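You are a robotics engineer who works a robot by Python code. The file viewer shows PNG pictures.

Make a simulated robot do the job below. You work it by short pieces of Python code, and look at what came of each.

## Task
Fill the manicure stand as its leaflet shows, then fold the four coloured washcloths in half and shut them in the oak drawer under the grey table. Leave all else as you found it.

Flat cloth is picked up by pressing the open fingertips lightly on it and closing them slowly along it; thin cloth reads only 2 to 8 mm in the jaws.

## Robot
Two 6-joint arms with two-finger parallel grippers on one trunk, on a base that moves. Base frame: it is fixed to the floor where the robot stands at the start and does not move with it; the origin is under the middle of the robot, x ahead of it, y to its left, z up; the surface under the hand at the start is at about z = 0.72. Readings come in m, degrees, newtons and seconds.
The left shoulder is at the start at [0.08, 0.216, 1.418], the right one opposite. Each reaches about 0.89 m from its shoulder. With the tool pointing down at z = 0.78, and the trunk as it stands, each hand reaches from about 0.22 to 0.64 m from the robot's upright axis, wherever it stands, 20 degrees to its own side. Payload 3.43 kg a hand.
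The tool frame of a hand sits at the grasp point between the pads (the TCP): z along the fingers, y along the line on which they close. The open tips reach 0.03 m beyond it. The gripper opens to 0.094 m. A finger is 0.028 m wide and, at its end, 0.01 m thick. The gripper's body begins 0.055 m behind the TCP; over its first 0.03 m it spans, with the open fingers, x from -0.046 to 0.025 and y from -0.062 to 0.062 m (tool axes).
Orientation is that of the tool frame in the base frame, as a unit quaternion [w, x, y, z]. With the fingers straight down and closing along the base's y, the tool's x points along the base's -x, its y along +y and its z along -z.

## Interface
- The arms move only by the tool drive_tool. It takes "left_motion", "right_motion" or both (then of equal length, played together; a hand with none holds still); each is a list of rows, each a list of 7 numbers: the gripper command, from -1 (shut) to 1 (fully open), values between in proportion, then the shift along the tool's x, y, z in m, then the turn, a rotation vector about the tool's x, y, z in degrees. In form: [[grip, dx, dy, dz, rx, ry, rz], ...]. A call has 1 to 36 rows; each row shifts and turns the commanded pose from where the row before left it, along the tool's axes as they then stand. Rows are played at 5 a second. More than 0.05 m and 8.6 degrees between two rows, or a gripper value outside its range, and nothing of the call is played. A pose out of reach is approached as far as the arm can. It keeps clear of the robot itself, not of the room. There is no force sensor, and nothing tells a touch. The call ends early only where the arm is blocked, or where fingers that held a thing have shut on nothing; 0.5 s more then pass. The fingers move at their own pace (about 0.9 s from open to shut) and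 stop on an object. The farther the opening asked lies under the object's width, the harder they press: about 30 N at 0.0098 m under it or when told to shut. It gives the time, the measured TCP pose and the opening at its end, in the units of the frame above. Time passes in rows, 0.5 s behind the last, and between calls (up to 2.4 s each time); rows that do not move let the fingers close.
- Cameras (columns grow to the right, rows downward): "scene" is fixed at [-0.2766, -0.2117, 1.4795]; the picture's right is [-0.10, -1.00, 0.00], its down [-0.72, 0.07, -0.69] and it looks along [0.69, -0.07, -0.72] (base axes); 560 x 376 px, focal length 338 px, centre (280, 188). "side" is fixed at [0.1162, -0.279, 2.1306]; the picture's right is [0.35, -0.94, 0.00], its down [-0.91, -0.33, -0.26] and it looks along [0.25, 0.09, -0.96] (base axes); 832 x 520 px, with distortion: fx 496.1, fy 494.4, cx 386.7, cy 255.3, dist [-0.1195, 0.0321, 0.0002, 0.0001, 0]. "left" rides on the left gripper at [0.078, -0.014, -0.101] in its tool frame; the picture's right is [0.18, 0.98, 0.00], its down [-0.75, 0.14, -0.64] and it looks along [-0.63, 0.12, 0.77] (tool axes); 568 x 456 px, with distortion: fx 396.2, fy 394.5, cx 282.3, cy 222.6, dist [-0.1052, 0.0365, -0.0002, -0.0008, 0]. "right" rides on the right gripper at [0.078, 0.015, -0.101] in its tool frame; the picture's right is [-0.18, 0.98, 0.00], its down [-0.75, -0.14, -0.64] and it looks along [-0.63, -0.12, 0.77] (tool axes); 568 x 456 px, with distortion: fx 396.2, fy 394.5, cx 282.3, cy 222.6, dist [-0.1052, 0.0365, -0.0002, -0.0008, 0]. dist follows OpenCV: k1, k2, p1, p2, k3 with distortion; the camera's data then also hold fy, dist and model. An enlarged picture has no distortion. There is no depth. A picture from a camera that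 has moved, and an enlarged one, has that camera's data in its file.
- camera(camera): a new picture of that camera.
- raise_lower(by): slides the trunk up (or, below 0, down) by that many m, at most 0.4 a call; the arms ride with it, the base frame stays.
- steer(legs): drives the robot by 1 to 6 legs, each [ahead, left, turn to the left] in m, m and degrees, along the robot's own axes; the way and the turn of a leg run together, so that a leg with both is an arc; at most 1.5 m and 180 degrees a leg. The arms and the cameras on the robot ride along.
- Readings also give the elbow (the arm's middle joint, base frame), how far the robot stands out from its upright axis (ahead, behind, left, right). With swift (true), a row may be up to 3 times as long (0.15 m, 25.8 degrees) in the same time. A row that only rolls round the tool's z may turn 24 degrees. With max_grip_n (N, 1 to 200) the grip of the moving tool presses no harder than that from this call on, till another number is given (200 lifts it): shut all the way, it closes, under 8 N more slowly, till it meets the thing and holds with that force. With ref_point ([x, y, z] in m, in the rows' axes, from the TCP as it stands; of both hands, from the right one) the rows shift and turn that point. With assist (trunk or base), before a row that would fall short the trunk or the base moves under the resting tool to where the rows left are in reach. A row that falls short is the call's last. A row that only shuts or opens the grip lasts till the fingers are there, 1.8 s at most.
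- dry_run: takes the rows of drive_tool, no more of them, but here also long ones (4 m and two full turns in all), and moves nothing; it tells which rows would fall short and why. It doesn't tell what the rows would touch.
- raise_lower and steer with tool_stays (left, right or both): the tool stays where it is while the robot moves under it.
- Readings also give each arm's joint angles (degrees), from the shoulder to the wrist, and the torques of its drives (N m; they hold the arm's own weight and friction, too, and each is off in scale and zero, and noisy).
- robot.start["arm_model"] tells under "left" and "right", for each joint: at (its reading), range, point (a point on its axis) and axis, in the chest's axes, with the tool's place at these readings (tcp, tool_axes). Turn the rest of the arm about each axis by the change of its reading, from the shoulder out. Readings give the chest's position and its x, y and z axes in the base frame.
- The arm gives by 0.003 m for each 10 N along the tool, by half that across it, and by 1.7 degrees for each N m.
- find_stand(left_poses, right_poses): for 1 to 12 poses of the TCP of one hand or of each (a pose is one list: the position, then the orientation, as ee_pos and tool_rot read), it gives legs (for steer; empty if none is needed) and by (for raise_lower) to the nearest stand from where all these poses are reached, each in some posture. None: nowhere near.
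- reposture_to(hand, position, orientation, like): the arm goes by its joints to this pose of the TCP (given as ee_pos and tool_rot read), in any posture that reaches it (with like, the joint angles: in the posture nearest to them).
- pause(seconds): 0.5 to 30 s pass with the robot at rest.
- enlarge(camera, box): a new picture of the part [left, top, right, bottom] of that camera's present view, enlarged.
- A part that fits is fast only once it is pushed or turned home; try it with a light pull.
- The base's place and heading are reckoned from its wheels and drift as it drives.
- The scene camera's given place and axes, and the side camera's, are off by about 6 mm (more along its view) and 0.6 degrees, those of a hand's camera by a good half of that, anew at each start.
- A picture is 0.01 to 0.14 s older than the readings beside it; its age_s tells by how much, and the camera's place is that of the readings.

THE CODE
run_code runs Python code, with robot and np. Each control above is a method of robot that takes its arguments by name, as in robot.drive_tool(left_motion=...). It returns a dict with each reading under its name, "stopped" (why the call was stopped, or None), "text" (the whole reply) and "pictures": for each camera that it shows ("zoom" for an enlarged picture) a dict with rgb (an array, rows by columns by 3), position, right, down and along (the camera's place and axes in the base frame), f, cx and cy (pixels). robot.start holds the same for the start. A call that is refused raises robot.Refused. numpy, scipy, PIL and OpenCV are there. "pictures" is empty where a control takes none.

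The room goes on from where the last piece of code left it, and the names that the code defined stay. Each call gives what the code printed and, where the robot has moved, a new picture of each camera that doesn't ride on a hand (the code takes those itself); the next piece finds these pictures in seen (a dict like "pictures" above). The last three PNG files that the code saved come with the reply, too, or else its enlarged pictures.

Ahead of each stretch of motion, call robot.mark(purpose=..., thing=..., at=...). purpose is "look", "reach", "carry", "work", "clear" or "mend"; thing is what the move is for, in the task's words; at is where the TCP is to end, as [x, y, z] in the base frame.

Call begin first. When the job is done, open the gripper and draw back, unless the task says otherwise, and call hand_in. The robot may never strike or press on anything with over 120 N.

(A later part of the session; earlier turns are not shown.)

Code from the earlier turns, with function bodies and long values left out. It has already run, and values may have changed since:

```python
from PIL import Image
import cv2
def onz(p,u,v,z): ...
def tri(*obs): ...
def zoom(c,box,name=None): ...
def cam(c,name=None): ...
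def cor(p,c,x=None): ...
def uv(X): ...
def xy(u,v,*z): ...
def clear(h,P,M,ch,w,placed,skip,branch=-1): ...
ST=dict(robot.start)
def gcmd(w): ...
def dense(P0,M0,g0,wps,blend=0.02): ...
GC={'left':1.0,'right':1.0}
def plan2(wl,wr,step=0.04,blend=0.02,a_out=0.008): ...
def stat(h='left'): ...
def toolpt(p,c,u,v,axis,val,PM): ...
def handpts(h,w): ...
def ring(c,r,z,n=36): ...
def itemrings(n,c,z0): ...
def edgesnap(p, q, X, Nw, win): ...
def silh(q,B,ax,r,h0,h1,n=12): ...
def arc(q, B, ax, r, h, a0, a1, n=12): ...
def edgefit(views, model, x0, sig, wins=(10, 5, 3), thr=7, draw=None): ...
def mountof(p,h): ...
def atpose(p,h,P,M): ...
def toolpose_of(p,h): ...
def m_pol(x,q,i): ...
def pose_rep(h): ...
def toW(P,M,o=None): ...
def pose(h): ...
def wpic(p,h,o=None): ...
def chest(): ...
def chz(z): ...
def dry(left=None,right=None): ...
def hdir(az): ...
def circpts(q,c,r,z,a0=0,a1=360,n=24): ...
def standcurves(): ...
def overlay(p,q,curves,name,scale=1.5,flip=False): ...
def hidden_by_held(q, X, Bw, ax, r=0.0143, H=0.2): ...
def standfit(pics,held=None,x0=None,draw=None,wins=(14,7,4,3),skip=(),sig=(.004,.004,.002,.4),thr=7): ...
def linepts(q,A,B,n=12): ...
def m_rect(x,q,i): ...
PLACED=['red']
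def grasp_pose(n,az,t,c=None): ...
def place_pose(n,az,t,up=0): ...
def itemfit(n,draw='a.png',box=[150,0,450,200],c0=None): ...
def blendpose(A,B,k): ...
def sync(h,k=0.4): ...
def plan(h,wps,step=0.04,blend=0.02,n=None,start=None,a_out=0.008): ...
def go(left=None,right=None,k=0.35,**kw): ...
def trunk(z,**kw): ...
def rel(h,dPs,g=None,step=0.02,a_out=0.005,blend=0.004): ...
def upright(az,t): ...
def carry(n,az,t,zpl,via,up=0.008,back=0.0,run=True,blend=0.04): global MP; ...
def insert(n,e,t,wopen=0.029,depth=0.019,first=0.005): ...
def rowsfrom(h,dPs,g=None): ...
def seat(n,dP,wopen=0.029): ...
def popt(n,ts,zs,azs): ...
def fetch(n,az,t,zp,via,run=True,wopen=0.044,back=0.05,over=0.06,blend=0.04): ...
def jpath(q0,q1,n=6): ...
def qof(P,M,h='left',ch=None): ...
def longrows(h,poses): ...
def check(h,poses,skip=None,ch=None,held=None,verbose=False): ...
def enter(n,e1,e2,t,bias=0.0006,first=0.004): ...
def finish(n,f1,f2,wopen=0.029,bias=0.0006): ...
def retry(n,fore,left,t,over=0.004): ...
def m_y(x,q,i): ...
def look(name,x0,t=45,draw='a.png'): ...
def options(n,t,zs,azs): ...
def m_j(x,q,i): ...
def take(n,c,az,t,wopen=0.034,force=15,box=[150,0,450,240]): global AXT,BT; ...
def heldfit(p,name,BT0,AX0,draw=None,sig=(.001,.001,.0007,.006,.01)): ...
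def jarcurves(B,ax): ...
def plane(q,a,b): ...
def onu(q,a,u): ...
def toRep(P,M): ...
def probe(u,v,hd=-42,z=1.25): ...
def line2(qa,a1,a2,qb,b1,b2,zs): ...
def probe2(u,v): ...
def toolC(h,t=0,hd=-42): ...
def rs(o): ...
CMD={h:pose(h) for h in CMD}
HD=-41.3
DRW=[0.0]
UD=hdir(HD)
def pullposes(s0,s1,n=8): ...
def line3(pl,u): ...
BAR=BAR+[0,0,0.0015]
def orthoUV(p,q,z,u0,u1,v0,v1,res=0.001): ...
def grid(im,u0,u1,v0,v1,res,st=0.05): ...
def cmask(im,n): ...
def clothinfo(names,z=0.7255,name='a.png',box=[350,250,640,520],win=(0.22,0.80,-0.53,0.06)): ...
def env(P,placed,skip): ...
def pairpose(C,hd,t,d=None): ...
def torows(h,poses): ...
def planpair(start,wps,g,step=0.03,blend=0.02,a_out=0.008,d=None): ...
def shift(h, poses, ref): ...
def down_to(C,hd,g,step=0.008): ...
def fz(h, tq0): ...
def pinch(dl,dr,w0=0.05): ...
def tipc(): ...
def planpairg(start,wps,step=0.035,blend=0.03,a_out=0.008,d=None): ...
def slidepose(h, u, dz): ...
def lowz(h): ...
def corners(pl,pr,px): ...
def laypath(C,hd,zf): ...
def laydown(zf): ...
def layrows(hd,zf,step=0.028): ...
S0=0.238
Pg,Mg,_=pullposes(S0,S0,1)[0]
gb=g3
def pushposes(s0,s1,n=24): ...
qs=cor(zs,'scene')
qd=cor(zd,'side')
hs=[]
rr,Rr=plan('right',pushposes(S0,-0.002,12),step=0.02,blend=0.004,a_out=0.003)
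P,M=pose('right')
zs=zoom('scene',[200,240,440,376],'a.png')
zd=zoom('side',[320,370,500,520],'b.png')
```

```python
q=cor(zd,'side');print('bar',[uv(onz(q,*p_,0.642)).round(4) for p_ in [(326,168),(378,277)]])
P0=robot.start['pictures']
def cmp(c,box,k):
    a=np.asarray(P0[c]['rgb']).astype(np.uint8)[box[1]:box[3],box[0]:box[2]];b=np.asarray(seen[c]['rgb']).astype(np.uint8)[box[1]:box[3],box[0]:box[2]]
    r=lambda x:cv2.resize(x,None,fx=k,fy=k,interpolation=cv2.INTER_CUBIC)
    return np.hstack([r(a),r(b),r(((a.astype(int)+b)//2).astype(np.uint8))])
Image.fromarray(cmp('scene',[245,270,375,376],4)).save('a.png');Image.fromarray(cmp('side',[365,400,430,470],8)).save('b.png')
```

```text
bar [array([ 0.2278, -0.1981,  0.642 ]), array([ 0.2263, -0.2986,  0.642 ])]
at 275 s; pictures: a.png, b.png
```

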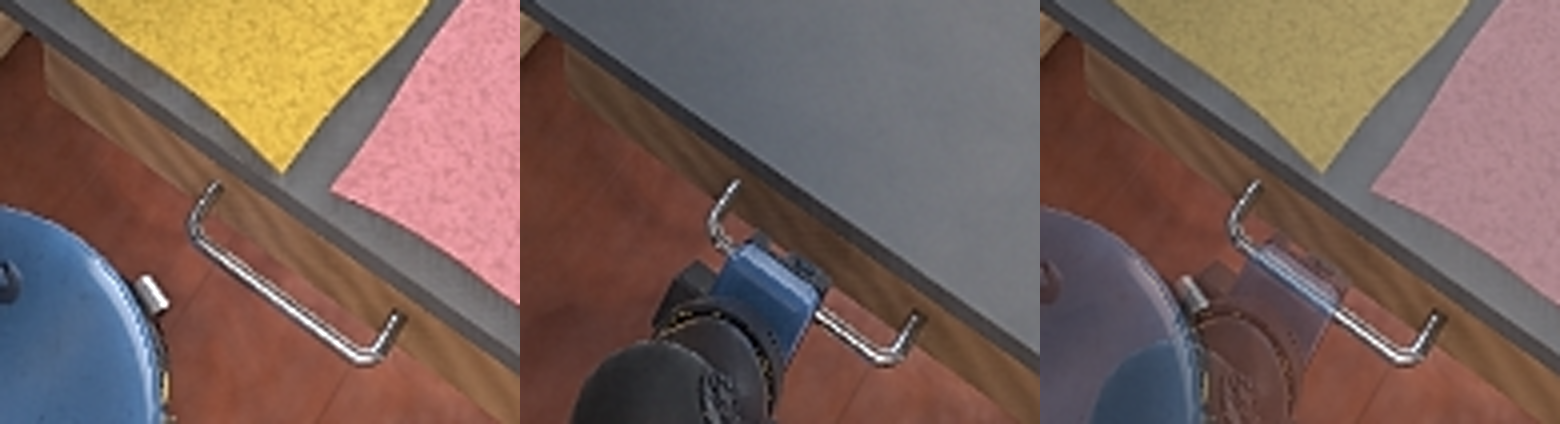

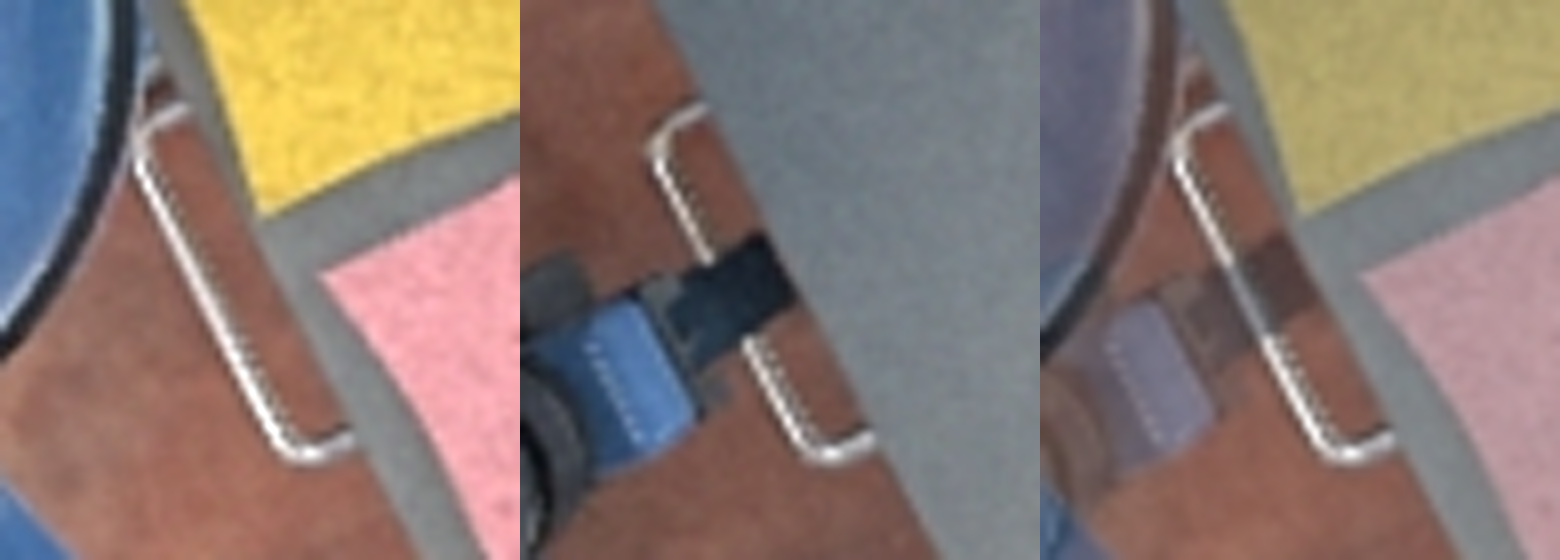

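```python
DRW[0]=0.0
g26=gcmd(0.026);P,M=CMD['right'];P1=P-0.0022*UD
r0=[[g26,*map(float,M.T@(P1-P)),0,0,0]]+[[g26,0,0,0,0,0,0]]*2
gs=dict(GC);GC['right']=g26
end=xy(0.13,-0.40,0.80)
rr,Rr=plan('right',[(P1-0.06*M[:,2],M,g26),(end,toolC('right',22,HD),1.0)],step=0.03,blend=0.015,start=(P1,M),a_out=0.006)
GC.update(gs)
check('right',Rr,None)
rr=r0+rr;gl=GC['left'];rl=[[float(g),0,0,0,0,0,0] for g in np.linspace(gl,1,len(rr)+1)[1:]]
robot.mark(purpose='clear',thing='handle of the oak drawer',at=[float(x) for x in end])
if dry(rl,rr): go(rl,rr)
stat('left');stat('right')
zoom('side',[340,50,470,170],'a.png');zoom('scene',[200,240,440,376],'b.png')
```

```text
right 12 rows {'hand': (0.011, 'panel', 0), 'arm': (0.079, 'table', 0), 'jm': (12, 11), 'held': (9,)} Dmax 0.535 end q [-18. -21.   0. 135.  -7. -92. -74.]
   chest margin 0.086 row 0
left P [ 0.1114 -0.1147  0.8196] uv [ 0.1596 -0.0107  0.8196] tilt 17.99 az -131.24 ylevel 17.99 w 0.0918 q [5.0, -13.3, 0.0, 133.2, 1.8, -102.0, -94.4] chest [-0.3251, -0.0232, 1.2496] base [-0.328, -0.0258, -42.9] t 278.4
right P [-0.1706 -0.3842  0.8005] uv [ 0.1303 -0.3997  0.8005] tilt 21.92 az 48.57 ylevel -21.92 w 0.0932 q [-17.5, -21.5, 0.0, 134.9, -6.1, -92.3, -73.9] chest [-0.3251, -0.0232, 1.2496] base [-0.328, -0.0258, -42.9] t 278.4
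at 278 s; pictures: scene, side, a.png, b.png
```

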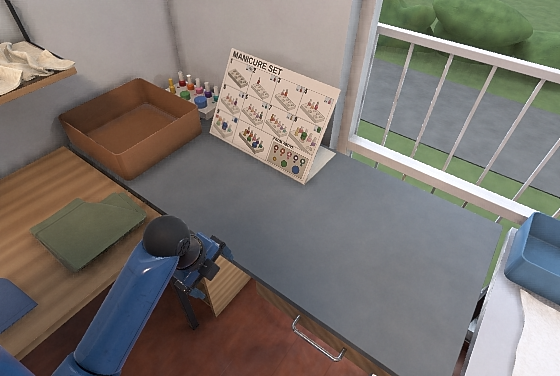

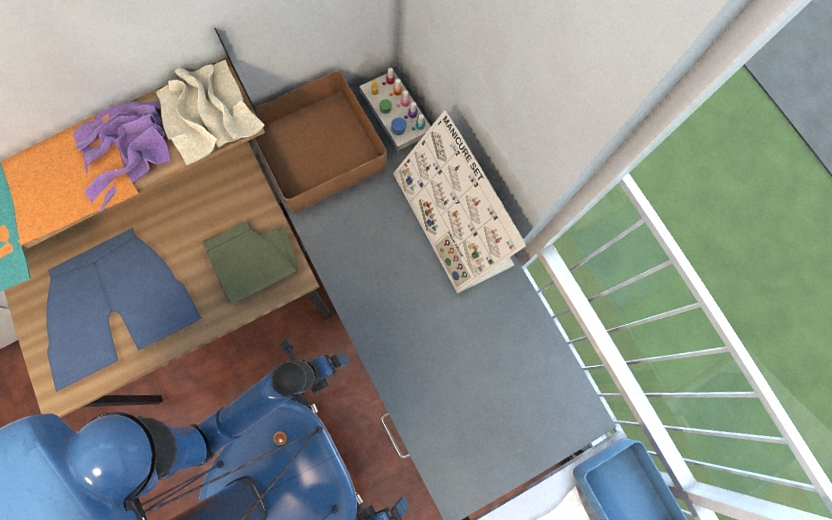

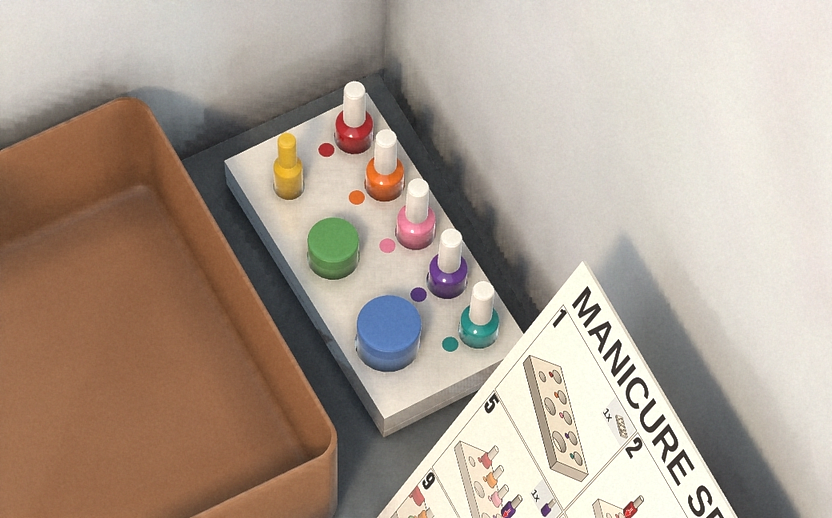

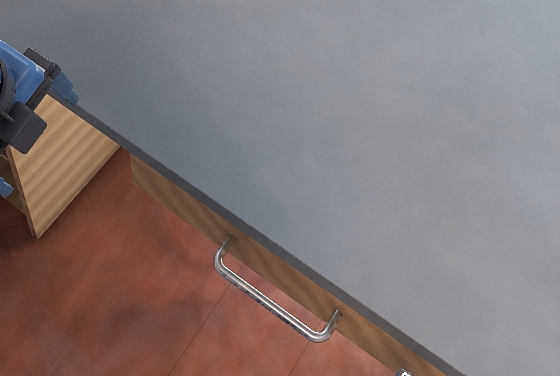

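```python
Image.fromarray(cmp('scene',[245,270,375,376],4)).save('a.png')
Image.fromarray(np.vstack([np.asarray(P0['side']['rgb']),np.asarray(seen['side']['rgb'])]).astype(np.uint8)).save('b.png')
Image.fromarray(np.vstack([np.asarray(P0['scene']['rgb']),np.asarray(seen['scene']['rgb'])]).astype(np.uint8)).save('c.png')
```

```text
at 278 s; pictures: a.png, b.png, c.png
```

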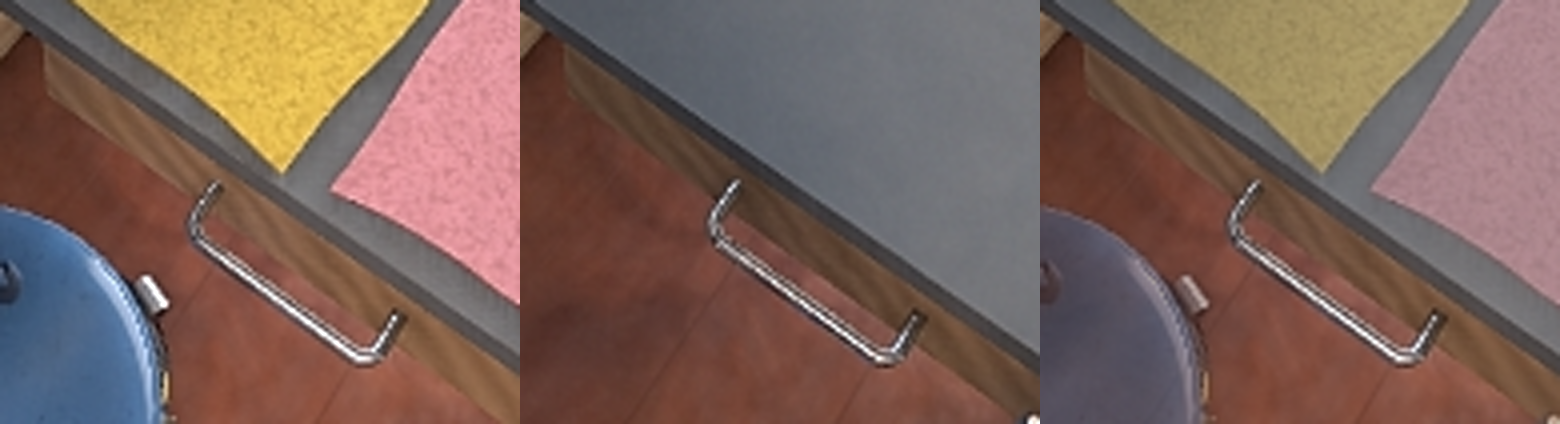

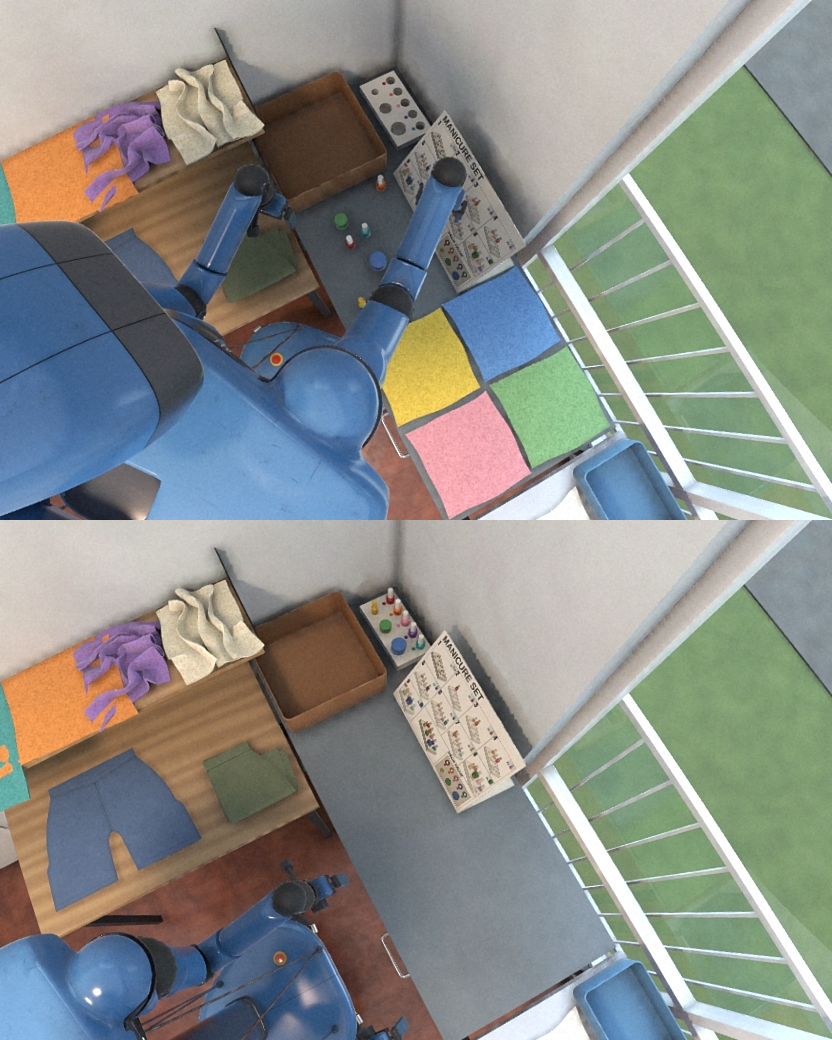

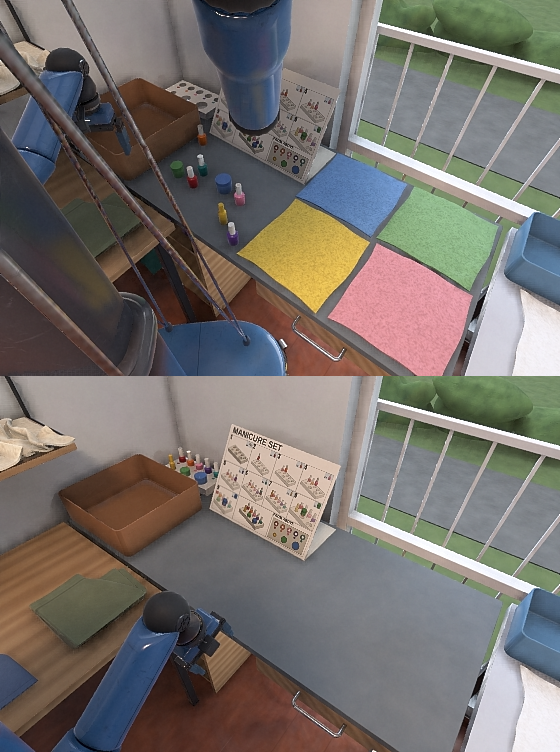

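Request:
hand_in()

```text
Handed in.
```

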